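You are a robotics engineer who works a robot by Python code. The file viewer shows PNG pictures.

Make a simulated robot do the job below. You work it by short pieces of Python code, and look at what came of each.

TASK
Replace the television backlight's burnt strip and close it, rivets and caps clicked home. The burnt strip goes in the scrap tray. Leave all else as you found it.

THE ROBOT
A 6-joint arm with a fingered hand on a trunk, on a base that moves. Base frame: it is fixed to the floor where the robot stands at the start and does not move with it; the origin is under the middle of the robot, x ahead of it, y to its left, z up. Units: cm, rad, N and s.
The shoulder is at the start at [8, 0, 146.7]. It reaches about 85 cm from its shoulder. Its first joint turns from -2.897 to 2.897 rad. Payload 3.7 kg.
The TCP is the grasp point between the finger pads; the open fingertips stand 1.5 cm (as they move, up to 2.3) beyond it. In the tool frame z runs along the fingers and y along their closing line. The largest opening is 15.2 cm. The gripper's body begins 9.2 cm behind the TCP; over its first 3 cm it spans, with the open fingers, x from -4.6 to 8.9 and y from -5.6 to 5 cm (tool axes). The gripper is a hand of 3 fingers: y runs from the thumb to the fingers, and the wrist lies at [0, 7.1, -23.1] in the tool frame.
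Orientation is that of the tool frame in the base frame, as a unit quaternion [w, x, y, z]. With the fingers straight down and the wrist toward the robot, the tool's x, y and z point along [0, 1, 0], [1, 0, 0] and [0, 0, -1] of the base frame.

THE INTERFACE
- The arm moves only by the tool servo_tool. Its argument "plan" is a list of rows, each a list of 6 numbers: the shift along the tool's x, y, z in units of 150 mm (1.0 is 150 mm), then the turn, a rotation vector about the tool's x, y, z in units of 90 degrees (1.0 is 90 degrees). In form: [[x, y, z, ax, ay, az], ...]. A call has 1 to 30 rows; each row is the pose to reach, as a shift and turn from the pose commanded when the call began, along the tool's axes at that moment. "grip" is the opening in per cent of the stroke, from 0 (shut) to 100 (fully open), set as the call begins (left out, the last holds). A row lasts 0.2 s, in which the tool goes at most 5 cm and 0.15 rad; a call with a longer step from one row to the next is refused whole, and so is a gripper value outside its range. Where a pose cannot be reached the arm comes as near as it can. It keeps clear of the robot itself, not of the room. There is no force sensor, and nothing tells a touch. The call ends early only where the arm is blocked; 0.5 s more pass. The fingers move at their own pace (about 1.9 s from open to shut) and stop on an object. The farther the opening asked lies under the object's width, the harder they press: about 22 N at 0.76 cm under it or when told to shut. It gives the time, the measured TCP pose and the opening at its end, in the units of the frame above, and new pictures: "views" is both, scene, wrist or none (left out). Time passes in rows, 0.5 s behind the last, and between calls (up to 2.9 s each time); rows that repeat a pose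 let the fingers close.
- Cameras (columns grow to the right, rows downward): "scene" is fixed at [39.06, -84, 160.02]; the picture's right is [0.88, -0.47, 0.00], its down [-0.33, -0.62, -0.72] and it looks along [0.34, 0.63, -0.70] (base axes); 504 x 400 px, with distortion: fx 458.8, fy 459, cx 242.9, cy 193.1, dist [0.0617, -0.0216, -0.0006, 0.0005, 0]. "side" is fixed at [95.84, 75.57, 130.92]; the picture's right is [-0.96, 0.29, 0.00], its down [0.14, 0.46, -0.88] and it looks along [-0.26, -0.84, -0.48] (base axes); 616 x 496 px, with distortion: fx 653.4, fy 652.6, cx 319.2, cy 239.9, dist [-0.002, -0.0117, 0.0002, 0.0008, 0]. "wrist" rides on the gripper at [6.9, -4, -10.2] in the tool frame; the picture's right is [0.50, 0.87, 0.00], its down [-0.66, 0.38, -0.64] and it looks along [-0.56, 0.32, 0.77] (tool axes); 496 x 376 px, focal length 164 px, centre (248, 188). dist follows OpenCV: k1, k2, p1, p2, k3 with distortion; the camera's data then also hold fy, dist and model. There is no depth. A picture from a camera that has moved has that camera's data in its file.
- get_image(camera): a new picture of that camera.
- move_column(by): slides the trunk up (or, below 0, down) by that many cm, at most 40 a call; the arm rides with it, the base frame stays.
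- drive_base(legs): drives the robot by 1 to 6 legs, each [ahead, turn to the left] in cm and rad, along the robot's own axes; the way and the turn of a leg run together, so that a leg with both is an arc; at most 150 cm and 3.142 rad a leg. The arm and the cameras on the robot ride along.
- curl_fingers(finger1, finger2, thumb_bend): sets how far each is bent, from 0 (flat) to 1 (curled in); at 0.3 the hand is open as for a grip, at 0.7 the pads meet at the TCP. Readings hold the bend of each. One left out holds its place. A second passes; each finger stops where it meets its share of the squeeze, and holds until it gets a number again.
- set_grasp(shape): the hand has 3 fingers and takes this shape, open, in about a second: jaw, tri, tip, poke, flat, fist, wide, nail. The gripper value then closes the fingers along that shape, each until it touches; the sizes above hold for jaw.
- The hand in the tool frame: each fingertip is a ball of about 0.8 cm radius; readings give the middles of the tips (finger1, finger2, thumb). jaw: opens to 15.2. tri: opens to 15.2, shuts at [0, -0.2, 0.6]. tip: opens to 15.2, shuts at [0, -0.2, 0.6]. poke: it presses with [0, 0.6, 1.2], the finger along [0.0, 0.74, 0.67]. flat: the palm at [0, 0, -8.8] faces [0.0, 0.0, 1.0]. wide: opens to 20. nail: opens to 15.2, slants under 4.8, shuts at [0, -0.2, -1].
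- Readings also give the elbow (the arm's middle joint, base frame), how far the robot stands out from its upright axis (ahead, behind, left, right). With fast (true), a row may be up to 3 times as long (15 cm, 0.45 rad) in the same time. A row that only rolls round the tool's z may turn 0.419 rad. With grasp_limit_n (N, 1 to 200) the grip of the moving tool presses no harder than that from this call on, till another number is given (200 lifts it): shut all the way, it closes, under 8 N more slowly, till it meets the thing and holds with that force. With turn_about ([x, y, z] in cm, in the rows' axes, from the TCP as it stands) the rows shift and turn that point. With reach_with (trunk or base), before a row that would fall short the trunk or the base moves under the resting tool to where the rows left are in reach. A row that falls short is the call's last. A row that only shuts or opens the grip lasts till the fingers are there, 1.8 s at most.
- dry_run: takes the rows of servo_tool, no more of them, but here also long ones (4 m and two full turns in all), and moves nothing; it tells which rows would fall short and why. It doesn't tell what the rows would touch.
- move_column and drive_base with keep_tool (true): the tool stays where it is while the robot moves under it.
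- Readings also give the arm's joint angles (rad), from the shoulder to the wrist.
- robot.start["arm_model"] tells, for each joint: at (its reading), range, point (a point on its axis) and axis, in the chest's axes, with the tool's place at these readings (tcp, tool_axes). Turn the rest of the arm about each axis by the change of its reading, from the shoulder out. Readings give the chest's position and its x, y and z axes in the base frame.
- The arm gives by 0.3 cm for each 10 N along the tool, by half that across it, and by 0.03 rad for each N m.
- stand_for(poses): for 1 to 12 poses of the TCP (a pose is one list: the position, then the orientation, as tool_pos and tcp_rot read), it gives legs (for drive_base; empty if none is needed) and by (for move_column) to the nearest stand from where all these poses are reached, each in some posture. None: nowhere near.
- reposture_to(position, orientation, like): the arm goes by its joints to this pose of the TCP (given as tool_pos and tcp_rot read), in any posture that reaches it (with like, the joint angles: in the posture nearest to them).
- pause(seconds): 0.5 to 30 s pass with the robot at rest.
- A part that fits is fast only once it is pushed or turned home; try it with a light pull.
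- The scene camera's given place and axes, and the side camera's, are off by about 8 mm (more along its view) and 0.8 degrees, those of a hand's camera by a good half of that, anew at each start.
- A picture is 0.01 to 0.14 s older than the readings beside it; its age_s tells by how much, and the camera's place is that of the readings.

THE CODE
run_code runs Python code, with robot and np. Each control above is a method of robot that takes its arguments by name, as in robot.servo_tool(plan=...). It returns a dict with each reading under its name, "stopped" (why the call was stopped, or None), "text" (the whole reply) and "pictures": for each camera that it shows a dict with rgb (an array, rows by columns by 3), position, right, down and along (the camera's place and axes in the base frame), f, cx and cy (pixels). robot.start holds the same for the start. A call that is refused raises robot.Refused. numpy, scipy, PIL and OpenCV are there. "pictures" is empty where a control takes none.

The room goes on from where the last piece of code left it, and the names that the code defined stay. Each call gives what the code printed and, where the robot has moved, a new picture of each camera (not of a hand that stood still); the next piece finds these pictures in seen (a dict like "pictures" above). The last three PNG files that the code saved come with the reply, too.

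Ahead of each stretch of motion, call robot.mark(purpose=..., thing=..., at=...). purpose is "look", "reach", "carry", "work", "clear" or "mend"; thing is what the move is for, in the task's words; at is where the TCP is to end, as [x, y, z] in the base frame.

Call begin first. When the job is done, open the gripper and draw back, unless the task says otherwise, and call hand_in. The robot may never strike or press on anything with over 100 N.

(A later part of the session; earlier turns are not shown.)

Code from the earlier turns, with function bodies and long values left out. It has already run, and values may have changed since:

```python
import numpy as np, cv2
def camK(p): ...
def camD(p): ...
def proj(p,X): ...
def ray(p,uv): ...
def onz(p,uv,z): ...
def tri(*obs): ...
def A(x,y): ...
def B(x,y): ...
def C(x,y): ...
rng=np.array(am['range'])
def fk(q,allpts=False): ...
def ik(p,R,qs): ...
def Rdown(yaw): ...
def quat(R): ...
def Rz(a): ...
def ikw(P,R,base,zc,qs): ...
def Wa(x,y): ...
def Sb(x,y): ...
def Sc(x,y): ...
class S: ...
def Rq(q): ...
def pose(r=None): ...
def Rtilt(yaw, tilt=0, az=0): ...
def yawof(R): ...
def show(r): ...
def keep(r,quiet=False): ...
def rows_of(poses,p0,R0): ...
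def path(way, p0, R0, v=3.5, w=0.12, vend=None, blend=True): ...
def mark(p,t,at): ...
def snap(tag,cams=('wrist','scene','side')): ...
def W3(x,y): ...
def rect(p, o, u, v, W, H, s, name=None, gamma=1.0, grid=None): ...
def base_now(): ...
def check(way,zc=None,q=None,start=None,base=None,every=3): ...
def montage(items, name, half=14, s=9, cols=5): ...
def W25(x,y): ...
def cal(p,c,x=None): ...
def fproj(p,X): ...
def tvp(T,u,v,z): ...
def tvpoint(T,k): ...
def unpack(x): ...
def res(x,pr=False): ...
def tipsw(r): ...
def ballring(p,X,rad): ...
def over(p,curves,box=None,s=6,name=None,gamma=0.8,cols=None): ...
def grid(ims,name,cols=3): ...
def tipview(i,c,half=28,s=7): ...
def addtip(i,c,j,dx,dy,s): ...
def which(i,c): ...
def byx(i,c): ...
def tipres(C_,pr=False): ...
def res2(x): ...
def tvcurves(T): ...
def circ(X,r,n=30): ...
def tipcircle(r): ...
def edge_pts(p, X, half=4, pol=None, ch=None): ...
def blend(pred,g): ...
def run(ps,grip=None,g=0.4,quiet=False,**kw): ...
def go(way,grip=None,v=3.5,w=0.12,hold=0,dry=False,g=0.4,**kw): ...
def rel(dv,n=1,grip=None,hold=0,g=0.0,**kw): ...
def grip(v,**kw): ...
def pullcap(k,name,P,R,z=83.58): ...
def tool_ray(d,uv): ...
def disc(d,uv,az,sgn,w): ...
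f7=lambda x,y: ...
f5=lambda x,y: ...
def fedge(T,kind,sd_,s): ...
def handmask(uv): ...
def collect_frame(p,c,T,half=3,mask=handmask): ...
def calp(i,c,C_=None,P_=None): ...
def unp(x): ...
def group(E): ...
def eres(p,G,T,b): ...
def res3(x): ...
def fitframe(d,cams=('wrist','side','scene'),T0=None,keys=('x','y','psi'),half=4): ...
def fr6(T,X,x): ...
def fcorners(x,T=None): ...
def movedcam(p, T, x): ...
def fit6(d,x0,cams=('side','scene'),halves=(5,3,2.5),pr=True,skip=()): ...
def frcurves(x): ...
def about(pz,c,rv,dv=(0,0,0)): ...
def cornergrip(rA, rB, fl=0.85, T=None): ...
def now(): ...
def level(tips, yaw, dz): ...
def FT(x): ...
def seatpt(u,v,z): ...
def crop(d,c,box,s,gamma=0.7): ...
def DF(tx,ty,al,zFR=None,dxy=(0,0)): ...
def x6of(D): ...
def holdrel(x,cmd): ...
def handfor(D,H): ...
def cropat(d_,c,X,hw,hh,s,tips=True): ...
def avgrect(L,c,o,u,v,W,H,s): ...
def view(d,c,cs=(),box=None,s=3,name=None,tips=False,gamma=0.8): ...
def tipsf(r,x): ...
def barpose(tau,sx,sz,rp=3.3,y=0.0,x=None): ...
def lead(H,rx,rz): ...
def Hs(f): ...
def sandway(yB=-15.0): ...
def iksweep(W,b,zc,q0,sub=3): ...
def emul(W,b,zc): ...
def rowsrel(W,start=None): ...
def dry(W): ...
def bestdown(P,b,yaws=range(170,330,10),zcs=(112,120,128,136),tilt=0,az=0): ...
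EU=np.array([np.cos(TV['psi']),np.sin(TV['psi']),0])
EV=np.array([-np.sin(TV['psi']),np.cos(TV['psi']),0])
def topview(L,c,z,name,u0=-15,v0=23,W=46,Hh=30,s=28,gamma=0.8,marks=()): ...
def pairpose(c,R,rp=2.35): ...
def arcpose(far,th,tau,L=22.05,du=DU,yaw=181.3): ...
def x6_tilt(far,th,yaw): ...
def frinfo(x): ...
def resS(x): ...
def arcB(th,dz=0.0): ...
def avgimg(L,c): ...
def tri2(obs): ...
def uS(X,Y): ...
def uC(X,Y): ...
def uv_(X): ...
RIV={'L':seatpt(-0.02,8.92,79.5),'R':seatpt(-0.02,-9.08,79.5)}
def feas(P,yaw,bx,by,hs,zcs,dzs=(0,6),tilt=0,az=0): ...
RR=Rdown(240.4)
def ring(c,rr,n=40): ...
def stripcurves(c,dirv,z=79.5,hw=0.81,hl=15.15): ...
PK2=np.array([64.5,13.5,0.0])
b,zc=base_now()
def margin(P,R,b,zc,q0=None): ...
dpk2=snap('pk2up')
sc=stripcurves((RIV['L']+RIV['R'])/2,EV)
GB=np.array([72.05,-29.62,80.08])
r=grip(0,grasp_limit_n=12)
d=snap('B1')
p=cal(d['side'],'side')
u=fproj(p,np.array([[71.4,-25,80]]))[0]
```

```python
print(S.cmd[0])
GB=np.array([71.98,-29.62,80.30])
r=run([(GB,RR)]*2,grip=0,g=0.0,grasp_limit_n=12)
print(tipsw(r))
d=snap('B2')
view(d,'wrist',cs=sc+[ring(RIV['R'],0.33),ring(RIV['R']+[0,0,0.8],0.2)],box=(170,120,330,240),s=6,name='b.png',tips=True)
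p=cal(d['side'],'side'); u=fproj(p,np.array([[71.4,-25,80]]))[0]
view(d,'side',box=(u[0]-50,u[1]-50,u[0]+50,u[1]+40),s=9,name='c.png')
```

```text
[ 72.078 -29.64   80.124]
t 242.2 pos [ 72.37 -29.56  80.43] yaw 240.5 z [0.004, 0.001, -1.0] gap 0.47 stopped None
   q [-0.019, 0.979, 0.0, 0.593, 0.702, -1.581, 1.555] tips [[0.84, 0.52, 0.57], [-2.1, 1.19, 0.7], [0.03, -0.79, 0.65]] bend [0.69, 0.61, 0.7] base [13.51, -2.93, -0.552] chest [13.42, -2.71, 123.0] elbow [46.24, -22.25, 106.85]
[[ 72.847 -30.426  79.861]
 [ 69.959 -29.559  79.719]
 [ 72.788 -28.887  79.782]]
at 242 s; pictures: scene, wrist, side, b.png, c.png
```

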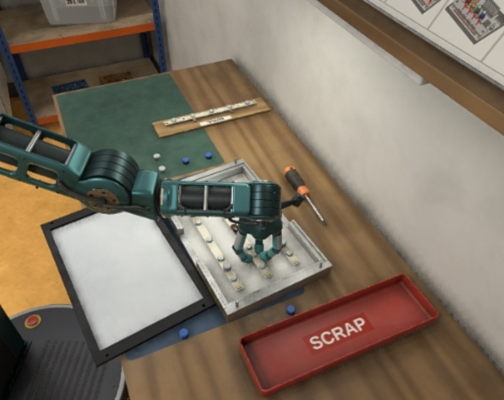

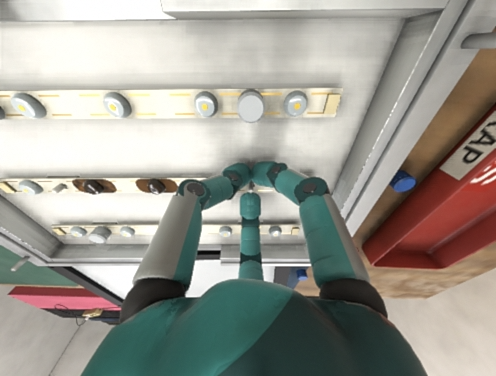

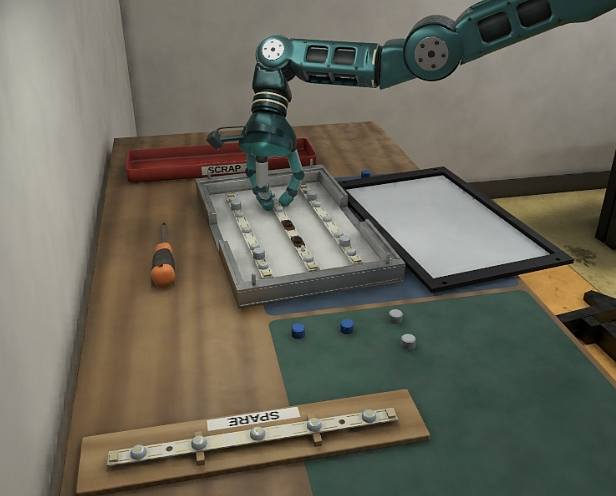

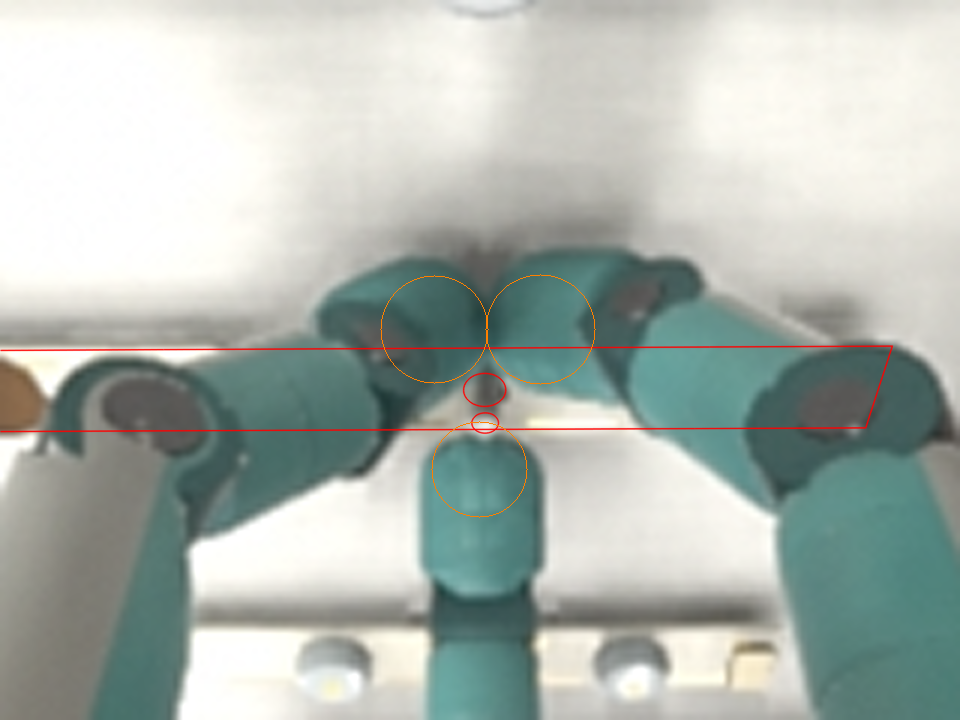

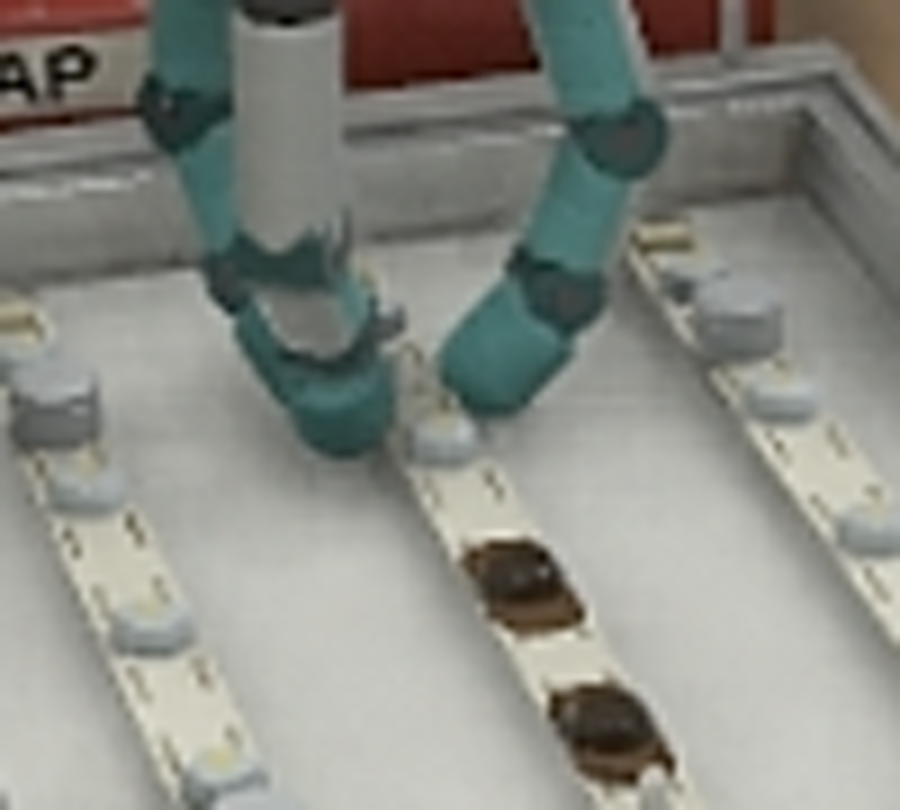

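```python
mark('mend','burnt strip (grip anew with a wide base)',[71.6,-29.62,80.24])
r=keep(robot.curl_fingers(finger1=0.6,finger2=0.57,thumb_bend=0.6)); print(tipsw(r))
GB=np.array([71.62,-29.62,80.24])
r=run([(GB,RR)],g=0.0); print(tipsw(r))
d=snap('B3')
view(d,'wrist',cs=sc+[ring(RIV['R'],0.33),ring(RIV['R']+[0,0,0.8],0.2)],box=(170,120,330,240),s=6,name='b.png',tips=True)
```

```text
t 243.5 pos [ 71.99 -29.71  80.19] yaw 240.3 z [0.001, 0.002, -1.0] gap 2.64 stopped None
   q [-0.017, 0.977, 0.0, 0.592, 0.7, -1.585, 1.555] tips [[1.87, 1.04, 0.58], [-2.92, 1.72, 0.74], [-0.02, -2.54, 0.71]] bend [0.63, 0.56, 0.62] base [13.51, -2.93, -0.552] chest [13.38, -2.76, 123.0] elbow [46.07, -22.33, 106.78]
[[ 73.101 -31.538  79.607]
 [ 68.602 -29.758  79.448]
 [ 73.23  -27.491  79.485]]
t 244.2 pos [ 71.7  -29.64  80.26] yaw 240.3 z [0.001, 0.002, -1.0] gap 3.13 stopped None
   q [-0.014, 0.953, 0.0, 0.644, 0.7, -1.609, 1.571] tips [[2.27, 1.34, 0.65], [-3.14, 1.81, 0.7], [-0.02, -2.68, 0.63]] bend [0.6, 0.55, 0.61] base [13.51, -2.93, -0.552] chest [13.38, -2.69, 122.98] elbow [45.9, -22.27, 105.86]
[[ 73.01  -31.926  79.606]
 [ 68.076 -29.658  79.558]
 [ 73.009 -27.3    79.635]]
at 244 s; pictures: scene, wrist, side, b.png
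```

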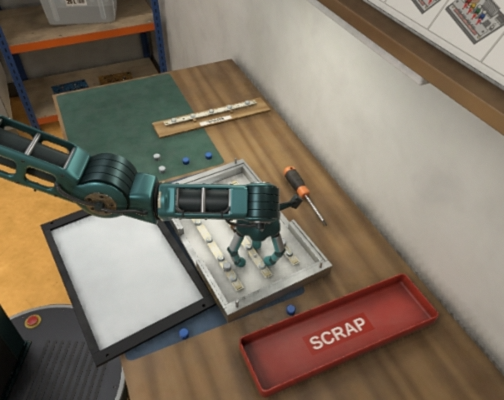

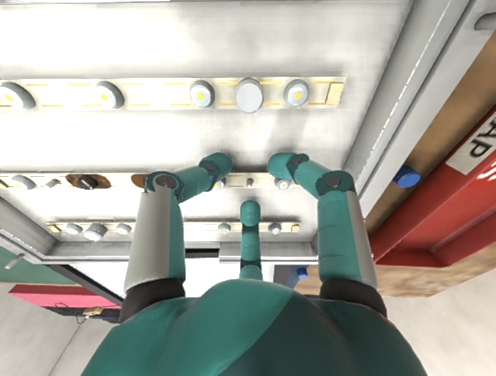

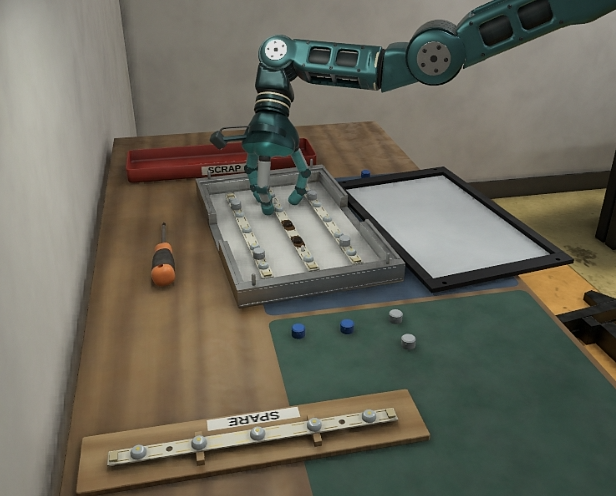

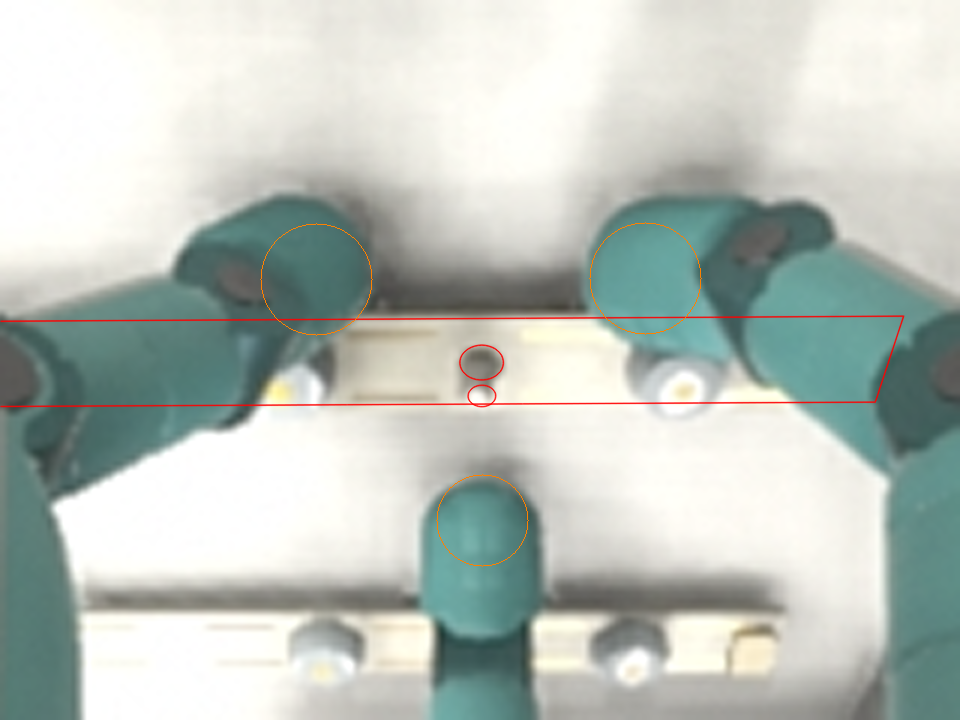

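```python
r=keep(robot.curl_fingers(finger2=0.8)); print(tipsw(r))
dB4=snap('B4')
view(dB4,'wrist',cs=sc+[ring(RIV['R'],0.33),ring(RIV['R']+[0,0,0.8],0.2)],box=(170,120,330,240),s=6,name='a.png',tips=True)
t=tipsw(r)
if t[1][0]<70.3 and t[1][0]>69.5:
    mark('carry','burnt strip (to the scrap tray)',[66.5,-51.6,80.5])
    p0=S.cmd[0].copy()
    r=run([(p0+[0,0,z],RR) for z in (0.2,0.5,0.9,1.4,2.0,2.5)]); print(tipsw(r))
    d=snap('B5')
    view(d,'wrist',s=2,name='b.png',tips=True)
    p=cal(d['side'],'side'); u=fproj(p,np.array([[71.4,-20,80]]))[0]
    view(d,'side',box=(u[0]-70,u[1]-70,u[0]+70,u[1]+55),s=7,name='c.png')
```

```text
t 245.5 pos [ 71.55 -29.7   80.36] yaw 240.3 z [0.001, 0.002, -1.0] gap 3.15 stopped None
   q [-0.012, 0.949, 0.0, 0.649, 0.7, -1.611, 1.573] tips [[2.27, 1.34, 0.65], [-0.89, 0.52, -0.04], [-0.02, -2.68, 0.63]] bend [0.6, 0.71, 0.61] base [13.51, -2.93, -0.552] chest [13.33, -2.69, 122.98] elbow [45.9, -22.27, 105.86]
[[ 72.86  -31.986  79.706]
 [ 70.519 -29.712  80.399]
 [ 72.859 -27.36   79.735]]
at 245 s; pictures: scene, wrist, side, a.png
```

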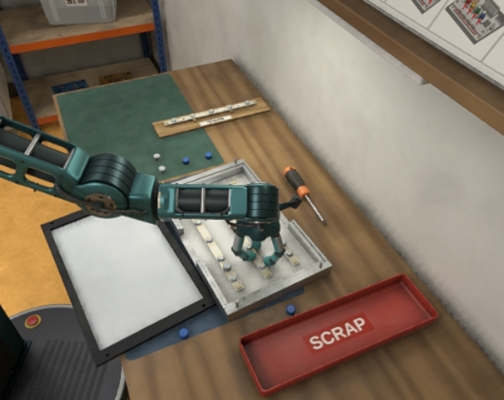

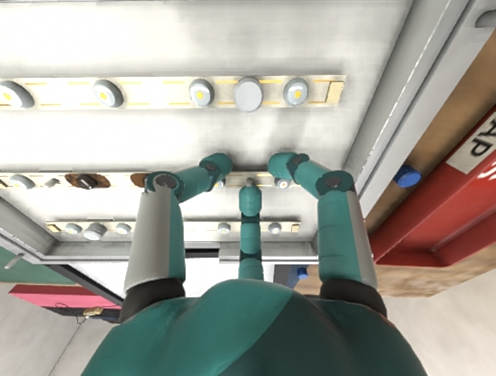

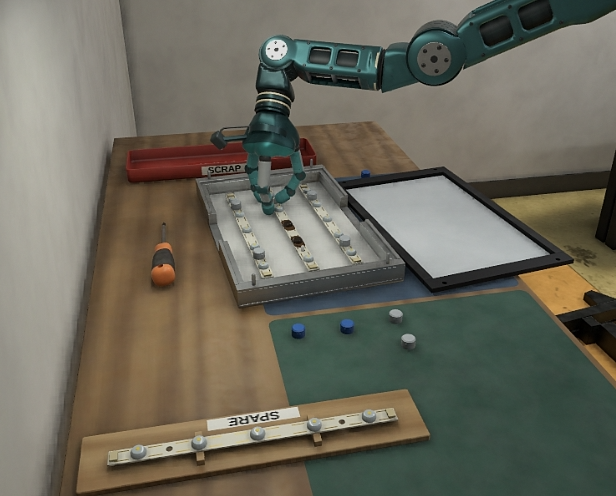

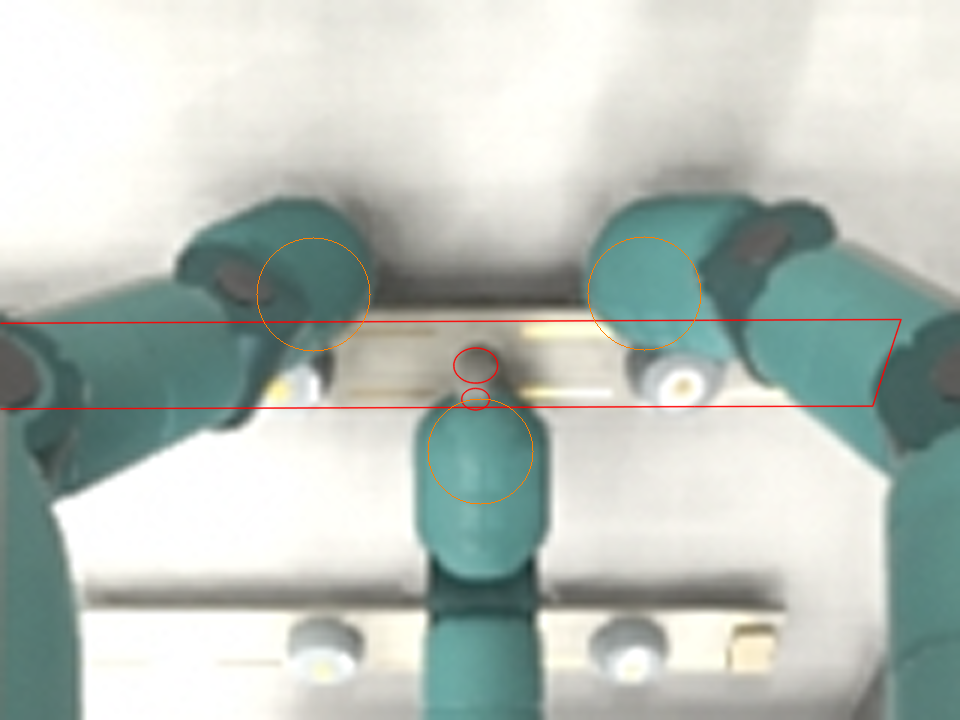

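```python
r=keep(robot.curl_fingers(finger2=0.61)); print(tipsw(r))
GB=np.array([71.66,-29.62,80.17])
r=run([(GB,RR)],g=0.0); print(tipsw(r))
r=keep(robot.curl_fingers(finger2=0.668)); print(tipsw(r))
dB4=snap('B4b')
view(dB4,'wrist',cs=sc+[ring(RIV['R'],0.33),ring(RIV['R']+[0,0,0.8],0.2)],box=(170,120,330,240),s=6,name='a.png',tips=True)
p=cal(dB4['side'],'side'); u=fproj(p,np.array([[71.4,-25,80]]))[0]
view(dB4,'side',box=(u[0]-50,u[1]-50,u[0]+50,u[1]+40),s=9,name='c.png')
```

```text
t 246.8 pos [ 71.77 -29.69  80.23] yaw 240.3 z [0.002, -0.001, -1.0] gap 3.16 stopped None
   q [-0.014, 0.951, 0.0, 0.648, 0.7, -1.609, 1.571] tips [[2.27, 1.34, 0.65], [-2.26, 1.31, 0.03], [-0.02, -2.68, 0.63]] bend [0.6, 0.62, 0.62] base [13.51, -2.93, -0.552] chest [13.38, -2.69, 122.98] elbow [45.9, -22.27, 105.86]
[[ 73.081 -31.978  79.584]
 [ 69.158 -29.71   80.195]
 [ 73.08  -27.351  79.601]]
t 247.5 pos [ 71.75 -29.73  80.14] yaw 240.3 z [0.002, -0.001, -1.0] gap 3.22 stopped None
   q [-0.014, 0.958, 0.0, 0.63, 0.7, -1.6, 1.564] tips [[2.31, 1.29, 0.58], [-1.99, 1.22, 0.2], [0.02, -2.84, 0.71]] bend [0.6, 0.64, 0.61] base [13.51, -2.93, -0.552] chest [13.4, -2.69, 122.98] elbow [45.84, -22.43, 106.42]
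[[ 73.12  -31.994  79.564]
 [ 69.417 -29.806  79.936]
 [ 73.174 -27.272  79.431]]
t 248.8 pos [ 71.67 -29.72  80.27] yaw 240.3 z [-0.002, 0.001, -1.0] gap 3.23 stopped None
   q [-0.014, 0.958, 0.0, 0.635, 0.698, -1.606, 1.569] tips [[2.26, 1.42, 0.63], [-1.27, 0.68, 0.61], [0.02, -2.84, 0.71]] bend [0.6, 0.67, 0.61] base [13.51, -2.92, -0.552] chest [13.23, -2.71, 123.11] elbow [45.84, -22.43, 106.42]
[[ 72.93  -32.072  79.636]
 [ 70.229 -29.682  79.663]
 [ 73.091 -27.262  79.559]]
at 249 s; pictures: scene, wrist, side, a.png, c.png
```

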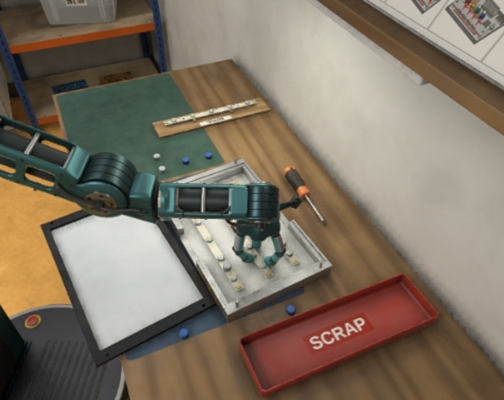

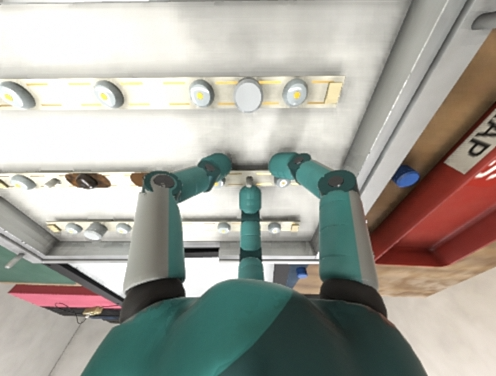

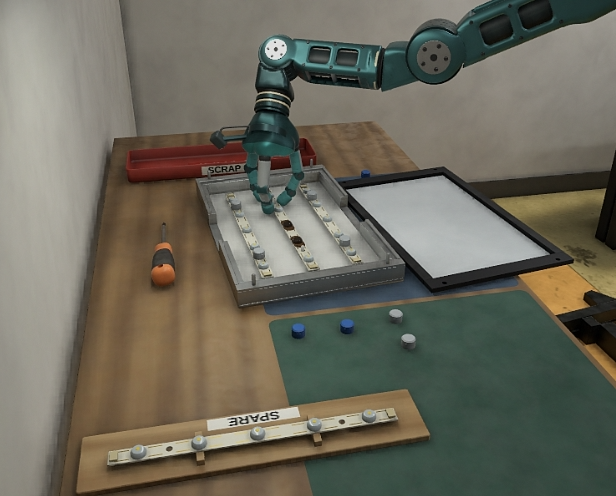

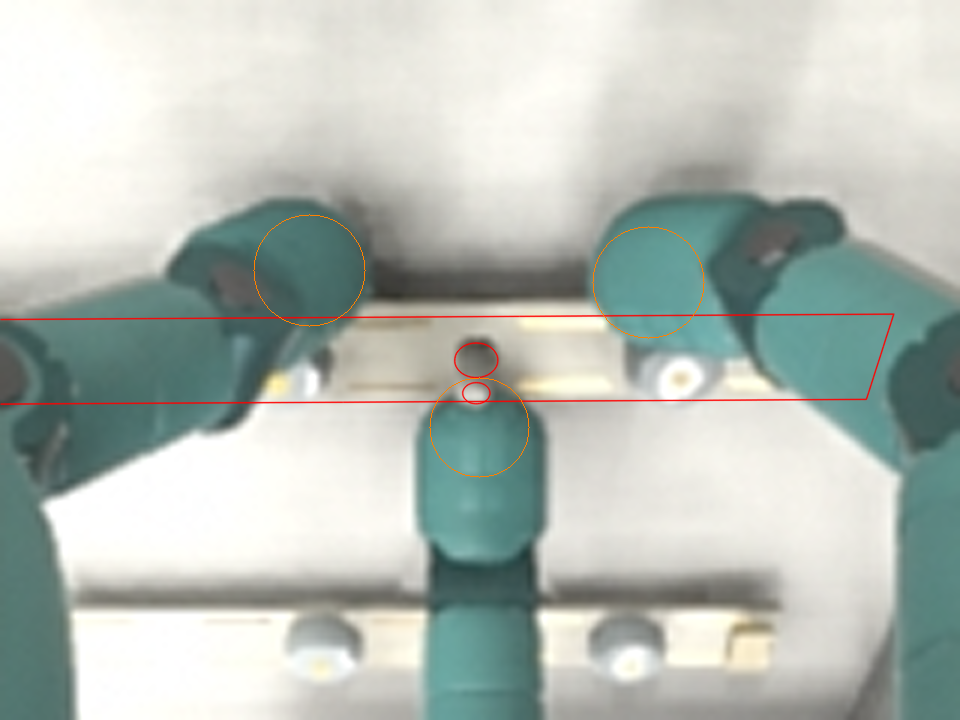

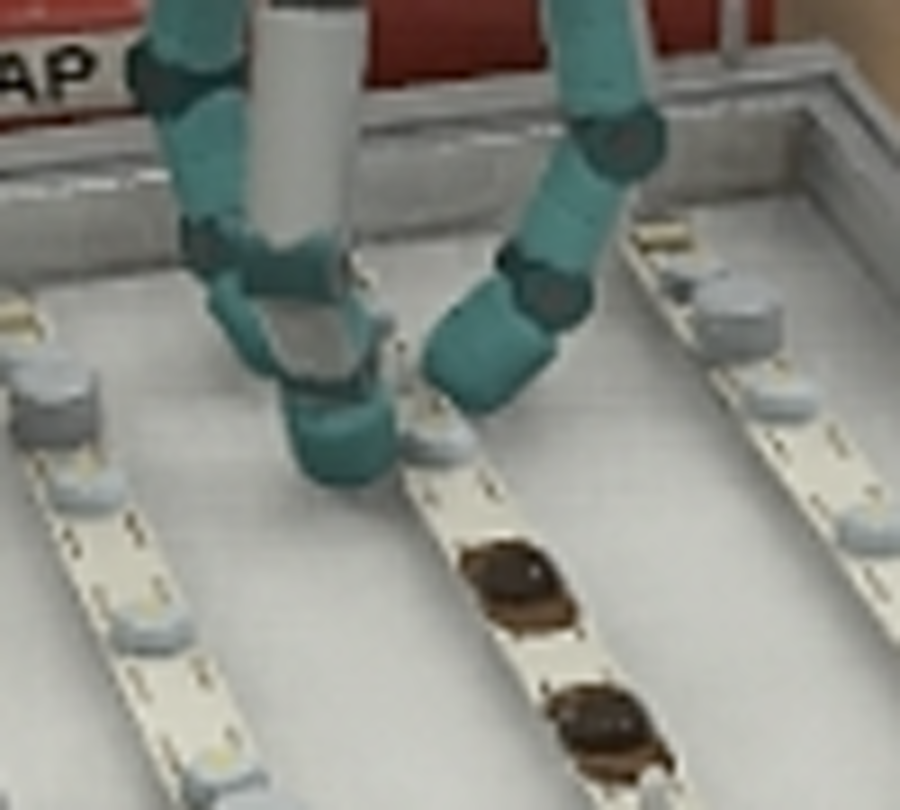

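```python
mark('carry','burnt strip (to the scrap tray)',[66.5,-51.6,80.5])
p0=S.cmd[0].copy()
r=run([(p0+[0,0,z],RR) for z in (0.2,0.5,0.9,1.4,2.0,2.5)]); print(tipsw(r))
d=snap('B5')
view(d,'wrist',s=2,name='b.png',tips=True)
p=cal(d['side'],'side'); u=fproj(p,np.array([[71.4,-20,80]]))[0]
view(d,'side',box=(u[0]-70,u[1]-70,u[0]+70,u[1]+55),s=7,name='c.png')
```

```text
t 250.5 pos [ 71.8  -29.73  82.71] yaw 240.3 z [0.001, 0.002, -1.0] gap 3.23 stopped None
   q [-0.014, 0.942, 0.0, 0.759, 0.705, -1.686, 1.637] tips [[2.26, 1.29, 0.76], [-1.36, 0.79, 0.75], [0.02, -2.84, 0.71]] bend [0.6, 0.66, 0.61] base [13.51, -2.93, -0.552] chest [13.36, -2.82, 123.17] elbow [45.43, -22.17, 105.64]
[[ 73.126 -31.968  81.946]
 [ 70.228 -29.742  81.959]
 [ 73.223 -27.271  82.005]]
at 250 s; pictures: scene, wrist, side, b.png, c.png
```

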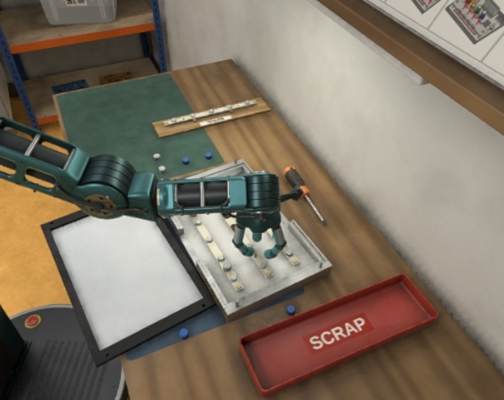

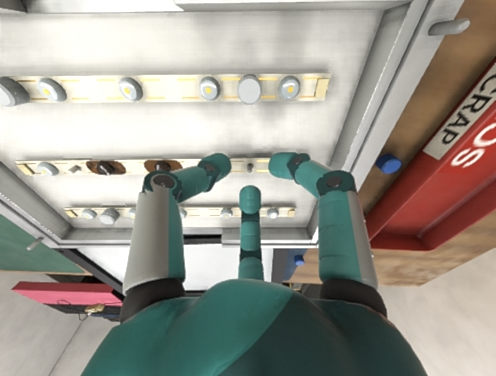

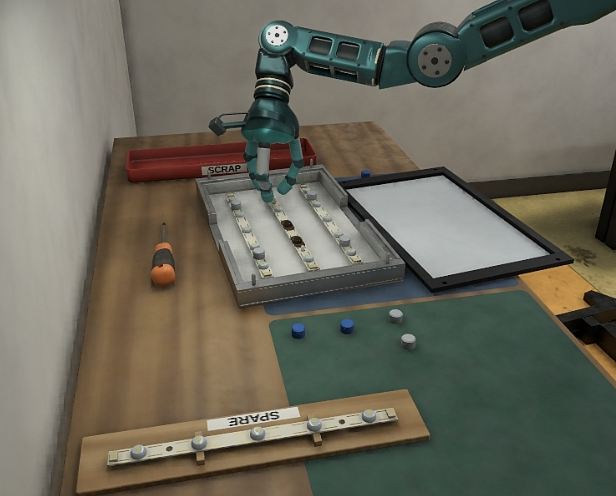

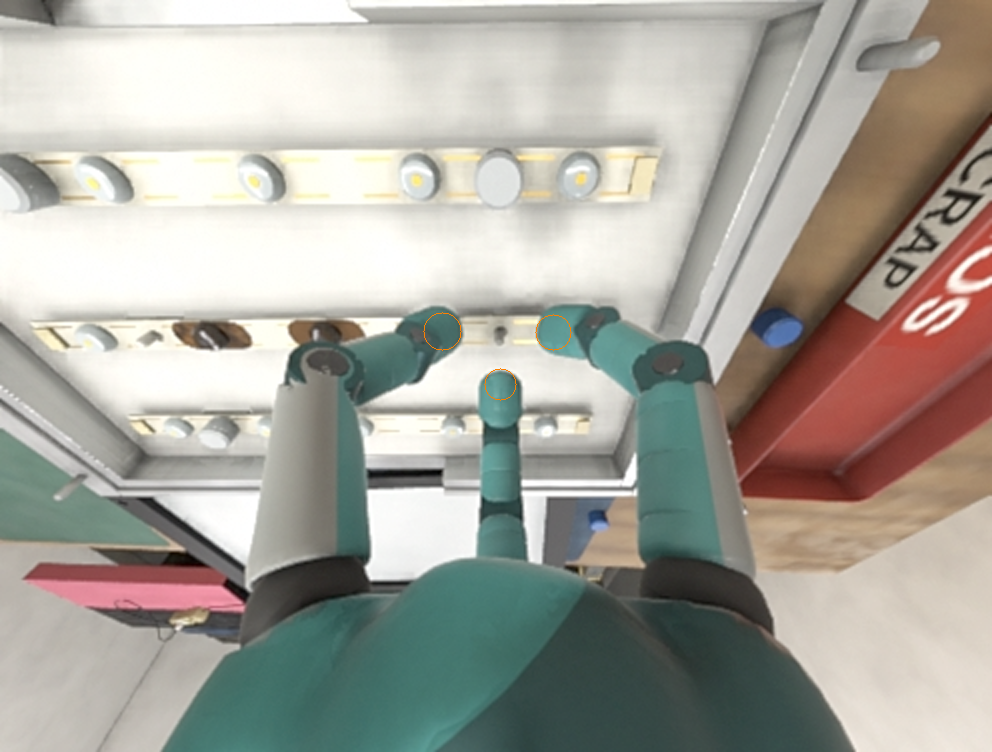

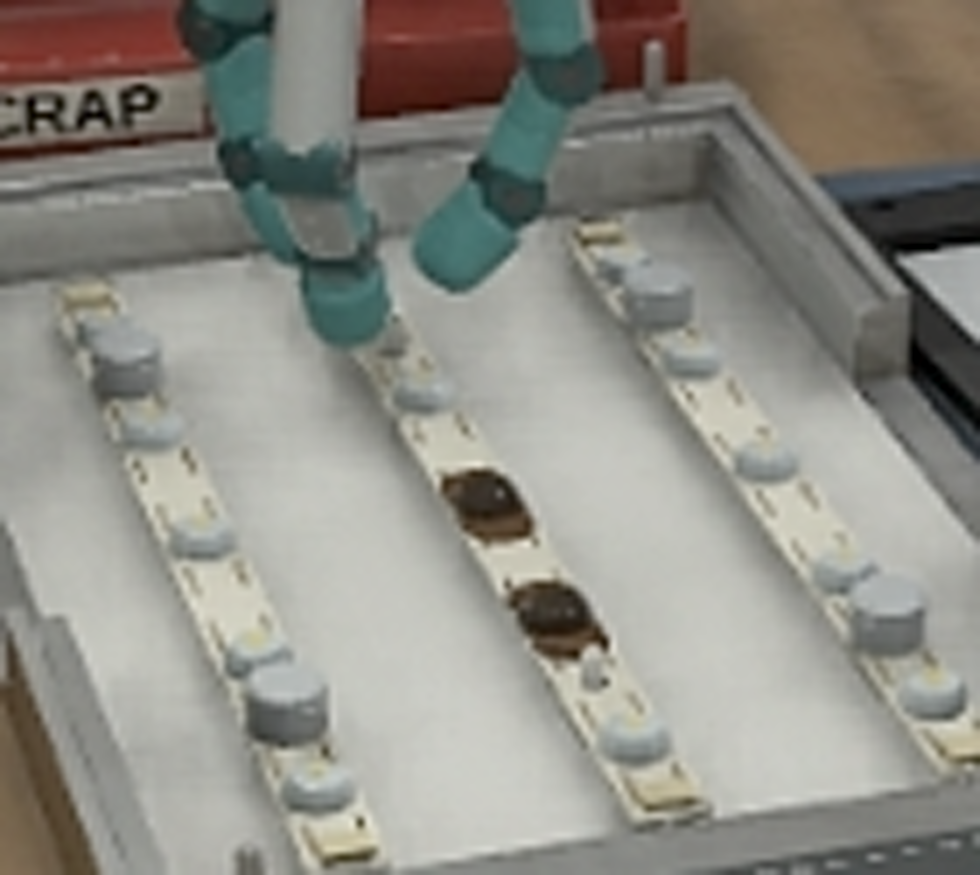

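```python
dd={d['tag']:d for d in S.pics}
d=dd['L0']
view(d,'wrist',box=(255,135,395,225),s=7,name='a.png',tips=True,gamma=0.6)
p=cal(d['side'],'side'); u=fproj(p,np.array([[71.2,-11.5,85]]))[0]; print(u)
bx=(int(u[0]-45),int(u[1]-45),int(u[0]+65),int(u[1]+45)); print(bx)
view(d,'side',box=bx,s=9,name='b.png',tips=True,gamma=0.6)
d=dd['pk2up']
p=cal(d['side'],'side'); u=fproj(p,np.array([[64.4,13.6,87]]))[0]; print(u)
bx2=(int(u[0]-55),int(u[1]-50),int(u[0]+75),int(u[1]+50)); print(bx2)
view(d,'side',box=bx2,s=8,name='c.png',tips=True,gamma=0.6)
```

```text
[303.126 218.637]
(258, 173, 368, 263)
[413.503 286.407]
(358, 236, 488, 336)
at 250 s; pictures: a.png, b.png, c.png
```

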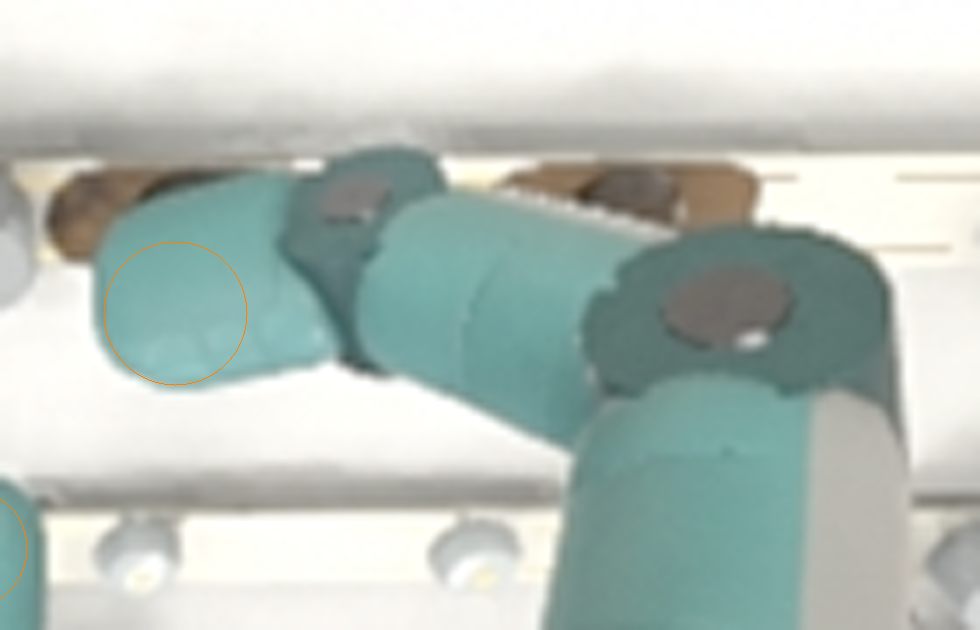

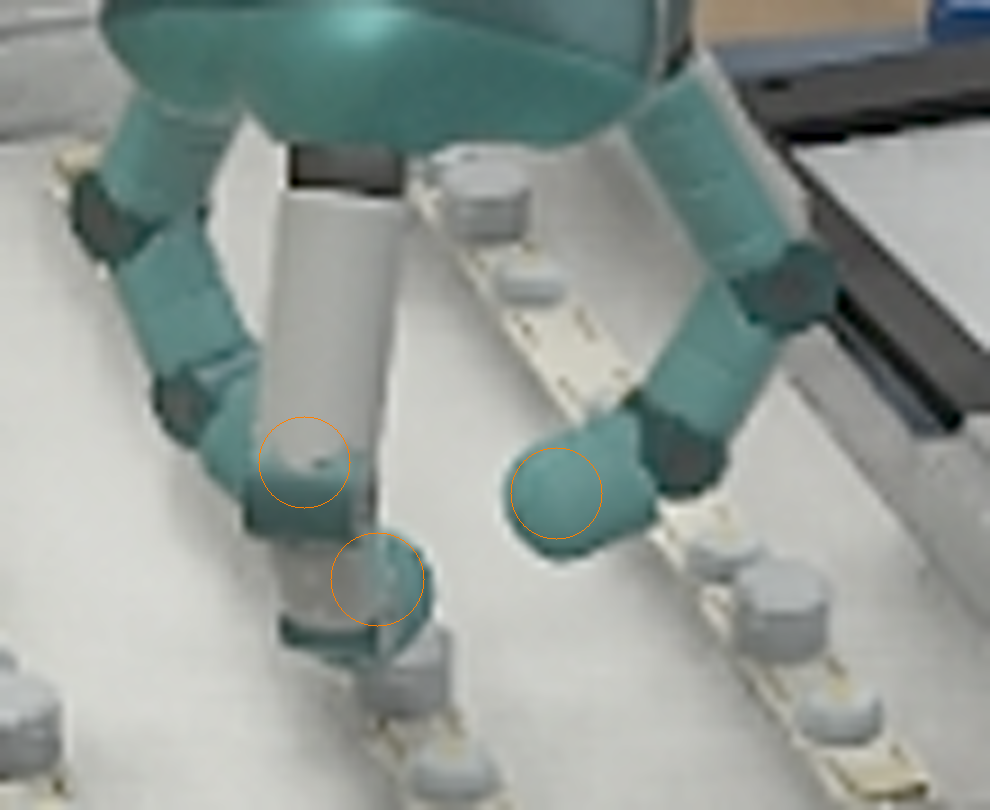

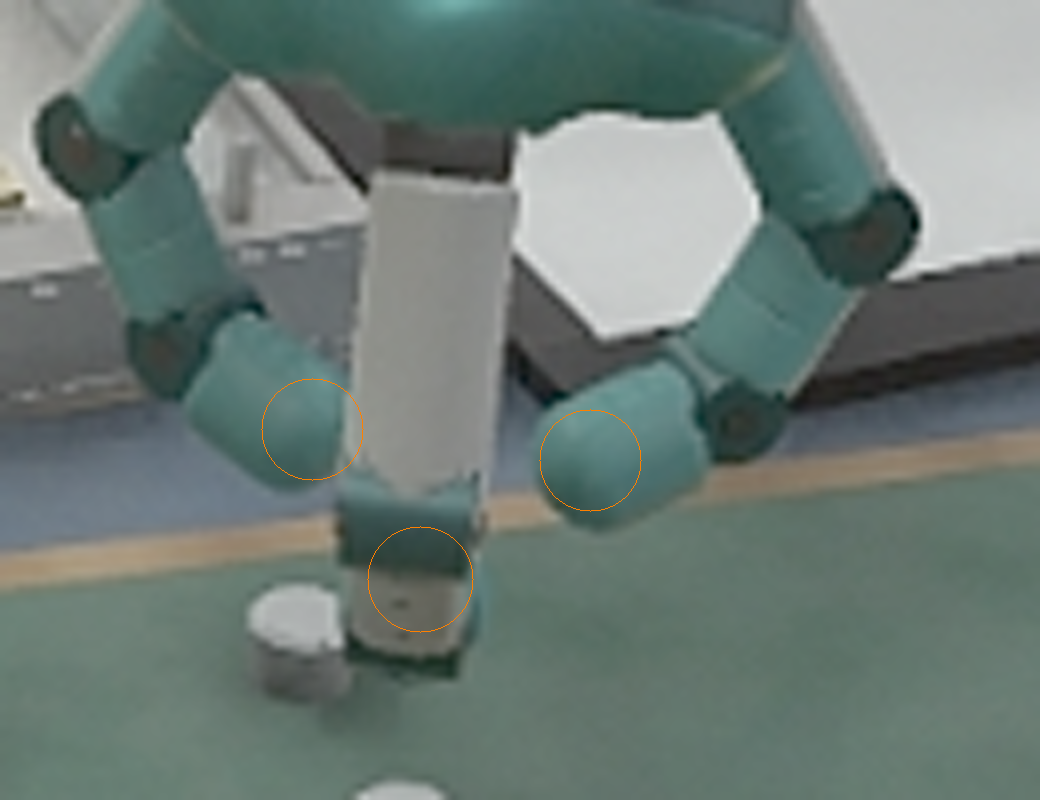

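```python
def raydir(p,uv):
    X=onz(p,np.array(uv,float),70.0); X=np.array(X).reshape(-1)[:3]; o=np.array(p['position']); v=X-o; return o,v/np.linalg.norm(v)
def inplane(d,cam,uv,az_tool,off):
    p=cal(d[cam],cam); P,R=pose(d['r']); o,v=raydir(p,uv)
    er=R@np.array([np.cos(az_tool),np.sin(az_tool),0]); n=np.cross(R[:,2],er)
    if (o-P)@n<0: n=-n
    t=((P+off*n-o)@n)/(v@n); X=o+t*v
    return round((X-P)@er,2),round((X-P)@R[:,2],2)
d=dd['L0']
for off in (0.8,1.0):
    print('wrist f1',inplane(d,'wrist',(255+352/7-.5,135+198/7-.5),np.radians(30),off),inplane(d,'wrist',(255+728/7-.5,135+305/7-.5),np.radians(30),off))
    print('side f2',inplane(d,'side',(258+685/9-.5,173+458/9-.5),np.radians(150),off),inplane(d,'side',(258+790/9-.5,173+288/9-.5),np.radians(150),off))
    print('side2 f2',inplane(dd['pk2up'],'side',(358+740/8-.5,236+422/8-.5),np.radians(150),off),inplane(dd['pk2up'],'side',(358+872/8-.5,236+237/8-.5),np.radians(150),off))
print(d['r']['fingertips'])
d=dd['B5']
p=cal(d['side'],'side'); u=fproj(p,np.array([[71.4,-20,80]]))[0]; b0=(int(u[0]-70),int(u[1]-70))
print('jaw',inplane(d,'side',(b0[0]+520/7-.5,b0[1]+195/7-.5),np.radians(150),0.9),inplane(d,'side',(b0[0]+568/7-.5,b0[1]+75/7-.5),np.radians(150),0.9), d['r']['fingertips'])
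for l in S.log:
    if l.get('shape')=='nail' and l['finger_gap']<2: print(l['time_s'],l['tool_pos'],l['finger_gap'],l['fingertips'])
```

```text
wrist f1 (np.float64(4.73), np.float64(-1.54)) (np.float64(6.62), np.float64(-4.58))
side f2 (np.float64(4.63), np.float64(-1.76)) (np.float64(6.46), np.float64(-4.74))
side2 f2 (np.float64(4.62), np.float64(-1.81)) (np.float64(6.52), np.float64(-4.79))
wrist f1 (np.float64(4.72), np.float64(-1.82)) (np.float64(6.56), np.float64(-4.77))
side f2 (np.float64(4.56), np.float64(-1.87)) (np.float64(6.38), np.float64(-4.84))
side2 f2 (np.float64(4.5), np.float64(-1.96)) (np.float64(6.4), np.float64(-4.93))
[[2.25, 1.35, -1.0], [-2.24, 1.29, -0.98], [-0.01, -2.47, -0.99]]
jaw (np.float64(3.46), np.float64(-1.02)) (np.float64(4.75), np.float64(-4.13)) [[2.26, 1.29, 0.76], [-1.36, 0.79, 0.75], [0.02, -2.84, 0.71]]
67.2 [61.48, -39.78, 82.36] 1.43 [[1.39, 0.68, -0.93], [-1.28, 0.79, -1.01], [0.03, -1.51, -1.02]]
67.9 [61.6, -39.86, 82.32] 1.48 [[1.31, 0.79, -1.07], [-1.28, 0.79, -1.01], [0.09, -1.54, -1.11]]
68.9 [61.53, -39.84, 82.45] 1.25 [[1.12, 0.77, -0.98], [-1.34, 0.74, -0.94], [0.0, -1.31, -1.09]]
70.2 [61.64, -39.97, 83.21] 1.23 [[1.12, 0.77, -0.98], [-1.34, 0.74, -0.94], [0.0, -1.31, -1.09]]
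72.7 [50.39, -38.88, 78.67] 1.24 [[1.12, 0.77, -0.98], [-1.34, 0.74, -0.94], [0.0, -1.31, -1.09]]
79.3 [59.12, -20.71, 81.64] 1.64 [[0.77, 0.56, -0.98], [-1.47, 0.81, -0.87], [-0.08, -2.1, -0.96]]
80.7 [59.03, -20.7, 82.62] 0.02 [[-0.41, -0.19, -1.79], [-0.95, 0.49, -0.57], [0.03, -1.12, -0.77]]
81.6 [59.08, -20.73, 85.13] 0.02 [[-1.06, -0.59, -2.26], [-0.47, 0.2, -0.88], [-0.03, -0.74, -0.97]]
214.3 [71.38, -29.75, 79.63] 1.41 [[1.19, 0.65, -1.01], [-1.19, 0.71, -1.11], [0.11, -1.49, -1.06]]
215.6 [71.39, -29.41, 80.85] 1.31 [[1.19, 0.65, -1.01], [-1.15, 0.7, -1.0], [-0.01, -1.52, -0.99]]
216.6 [71.47, -29.62, 83.0] 1.31 [[1.19, 0.65, -1.01], [-1.15, 0.7, -1.0], [-0.01, -1.52, -0.99]]
220.3 [63.96, 8.13, 78.66] 1.31 [[1.19, 0.65, -1.01], [-1.15, 0.7, -1.0], [-0.01, -1.52, -0.99]]
227.5 [71.21, -11.6, 79.65] 1.34 [[1.26, 0.65, -0.91], [-1.21, 0.71, -1.04], [0.01, -1.62, -1.0]]
229.3 [71.27, -11.8, 83.07] 1.23 [[1.26, 0.65, -0.91], [-0.99, 0.69, -0.96], [-0.01, -1.49, -1.0]]
232.4 [64.39, 13.61, 78.76] 1.23 [[1.26, 0.65, -0.91], [-0.99, 0.69, -0.96], [-0.01, -1.49, -1.0]]
at 250 s; pictures: none, as the robot has not moved
```

```python
GB=np.array([71.44+0.50,-28.12,78.85])
mark('mend','burnt strip (grip anew with the nails)',list(GB))
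r=go([(np.array([71.9,-28.3,83.8]),RR,2.0)])
keep(robot.set_grasp(shape='nail'))
r=grip(24)
r=go([(GB+[0,0,1.4],RR,2.0),(GB,RR,0.6)],g=0.0)
print(tipsw(r))
d=snap('B6')
view(d,'wrist',cs=sc+[ring(RIV['R'],0.33),ring(RIV['R']+[0,0,0.8],0.2)],box=(170,120,330,240),s=6,name='a.png',tips=True)
p=cal(d['side'],'side'); u=fproj(p,np.array([[71.4,-25,80]]))[0]
view(d,'side',box=(u[0]-50,u[1]-50,u[0]+50,u[1]+40),s=9,name='c.png')
```

```text
t 251.3 pos [ 71.91 -28.26  83.79] yaw 240.3 z [0.001, 0.002, -1.0] gap 3.23 stopped None
   q [-0.037, 0.916, 0.0, 0.855, 0.71, -1.726, 1.7] tips [[2.26, 1.29, 0.76], [-1.36, 0.79, 0.75], [0.02, -2.84, 0.71]] bend [0.6, 0.66, 0.61] base [13.51, -2.93, -0.552] chest [13.36, -2.81, 123.17] elbow [45.65, -21.47, 105.3]
t 252.2 pos [ 71.93 -28.24  83.82] yaw 240.3 z [0.001, 0.002, -1.0] gap 14.3 stopped None
   q [-0.038, 0.916, 0.0, 0.855, 0.71, -1.726, 1.702] tips [[7.18, 4.06, 0.73], [-7.01, 4.01, 0.85], [0.0, -8.35, 0.66]] bend [0.31, 0.32, 0.32] base [13.51, -2.93, -0.552] chest [13.35, -2.81, 123.17] elbow [45.36, -21.2, 104.82]
t 255.1 pos [ 71.93 -28.24  83.82] yaw 240.3 z [0.001, 0.002, -1.0] gap 3.66 stopped None
   q [-0.038, 0.916, 0.0, 0.855, 0.71, -1.726, 1.702] tips [[2.18, 1.33, -1.04], [-2.27, 1.32, -0.85], [-0.03, -2.67, -1.06]] bend [0.66, 0.66, 0.52] base [13.51, -2.93, -0.552] chest [13.36, -2.82, 123.17] elbow [45.36, -21.2, 104.82]
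t 256.6 pos [ 71.89 -28.09  78.78] yaw 240.3 z [0.001, 0.002, -1.0] gap 3.64 stopped None
   q [-0.04, 0.918, 0.0, 0.661, 0.7, -1.58, 1.578] tips [[2.18, 1.33, -1.04], [-2.27, 1.32, -0.85], [-0.05, -2.51, -0.98]] bend [0.66, 0.66, 0.52] base [13.51, -2.93, -0.552] chest [13.36, -2.82, 123.17] elbow [45.36, -21.2, 104.82]
[[ 73.126 -30.326  79.816]
 [ 69.264 -28.116  79.629]
 [ 73.088 -25.886  79.765]]
at 257 s; pictures: scene, wrist, side, a.png, c.png
```

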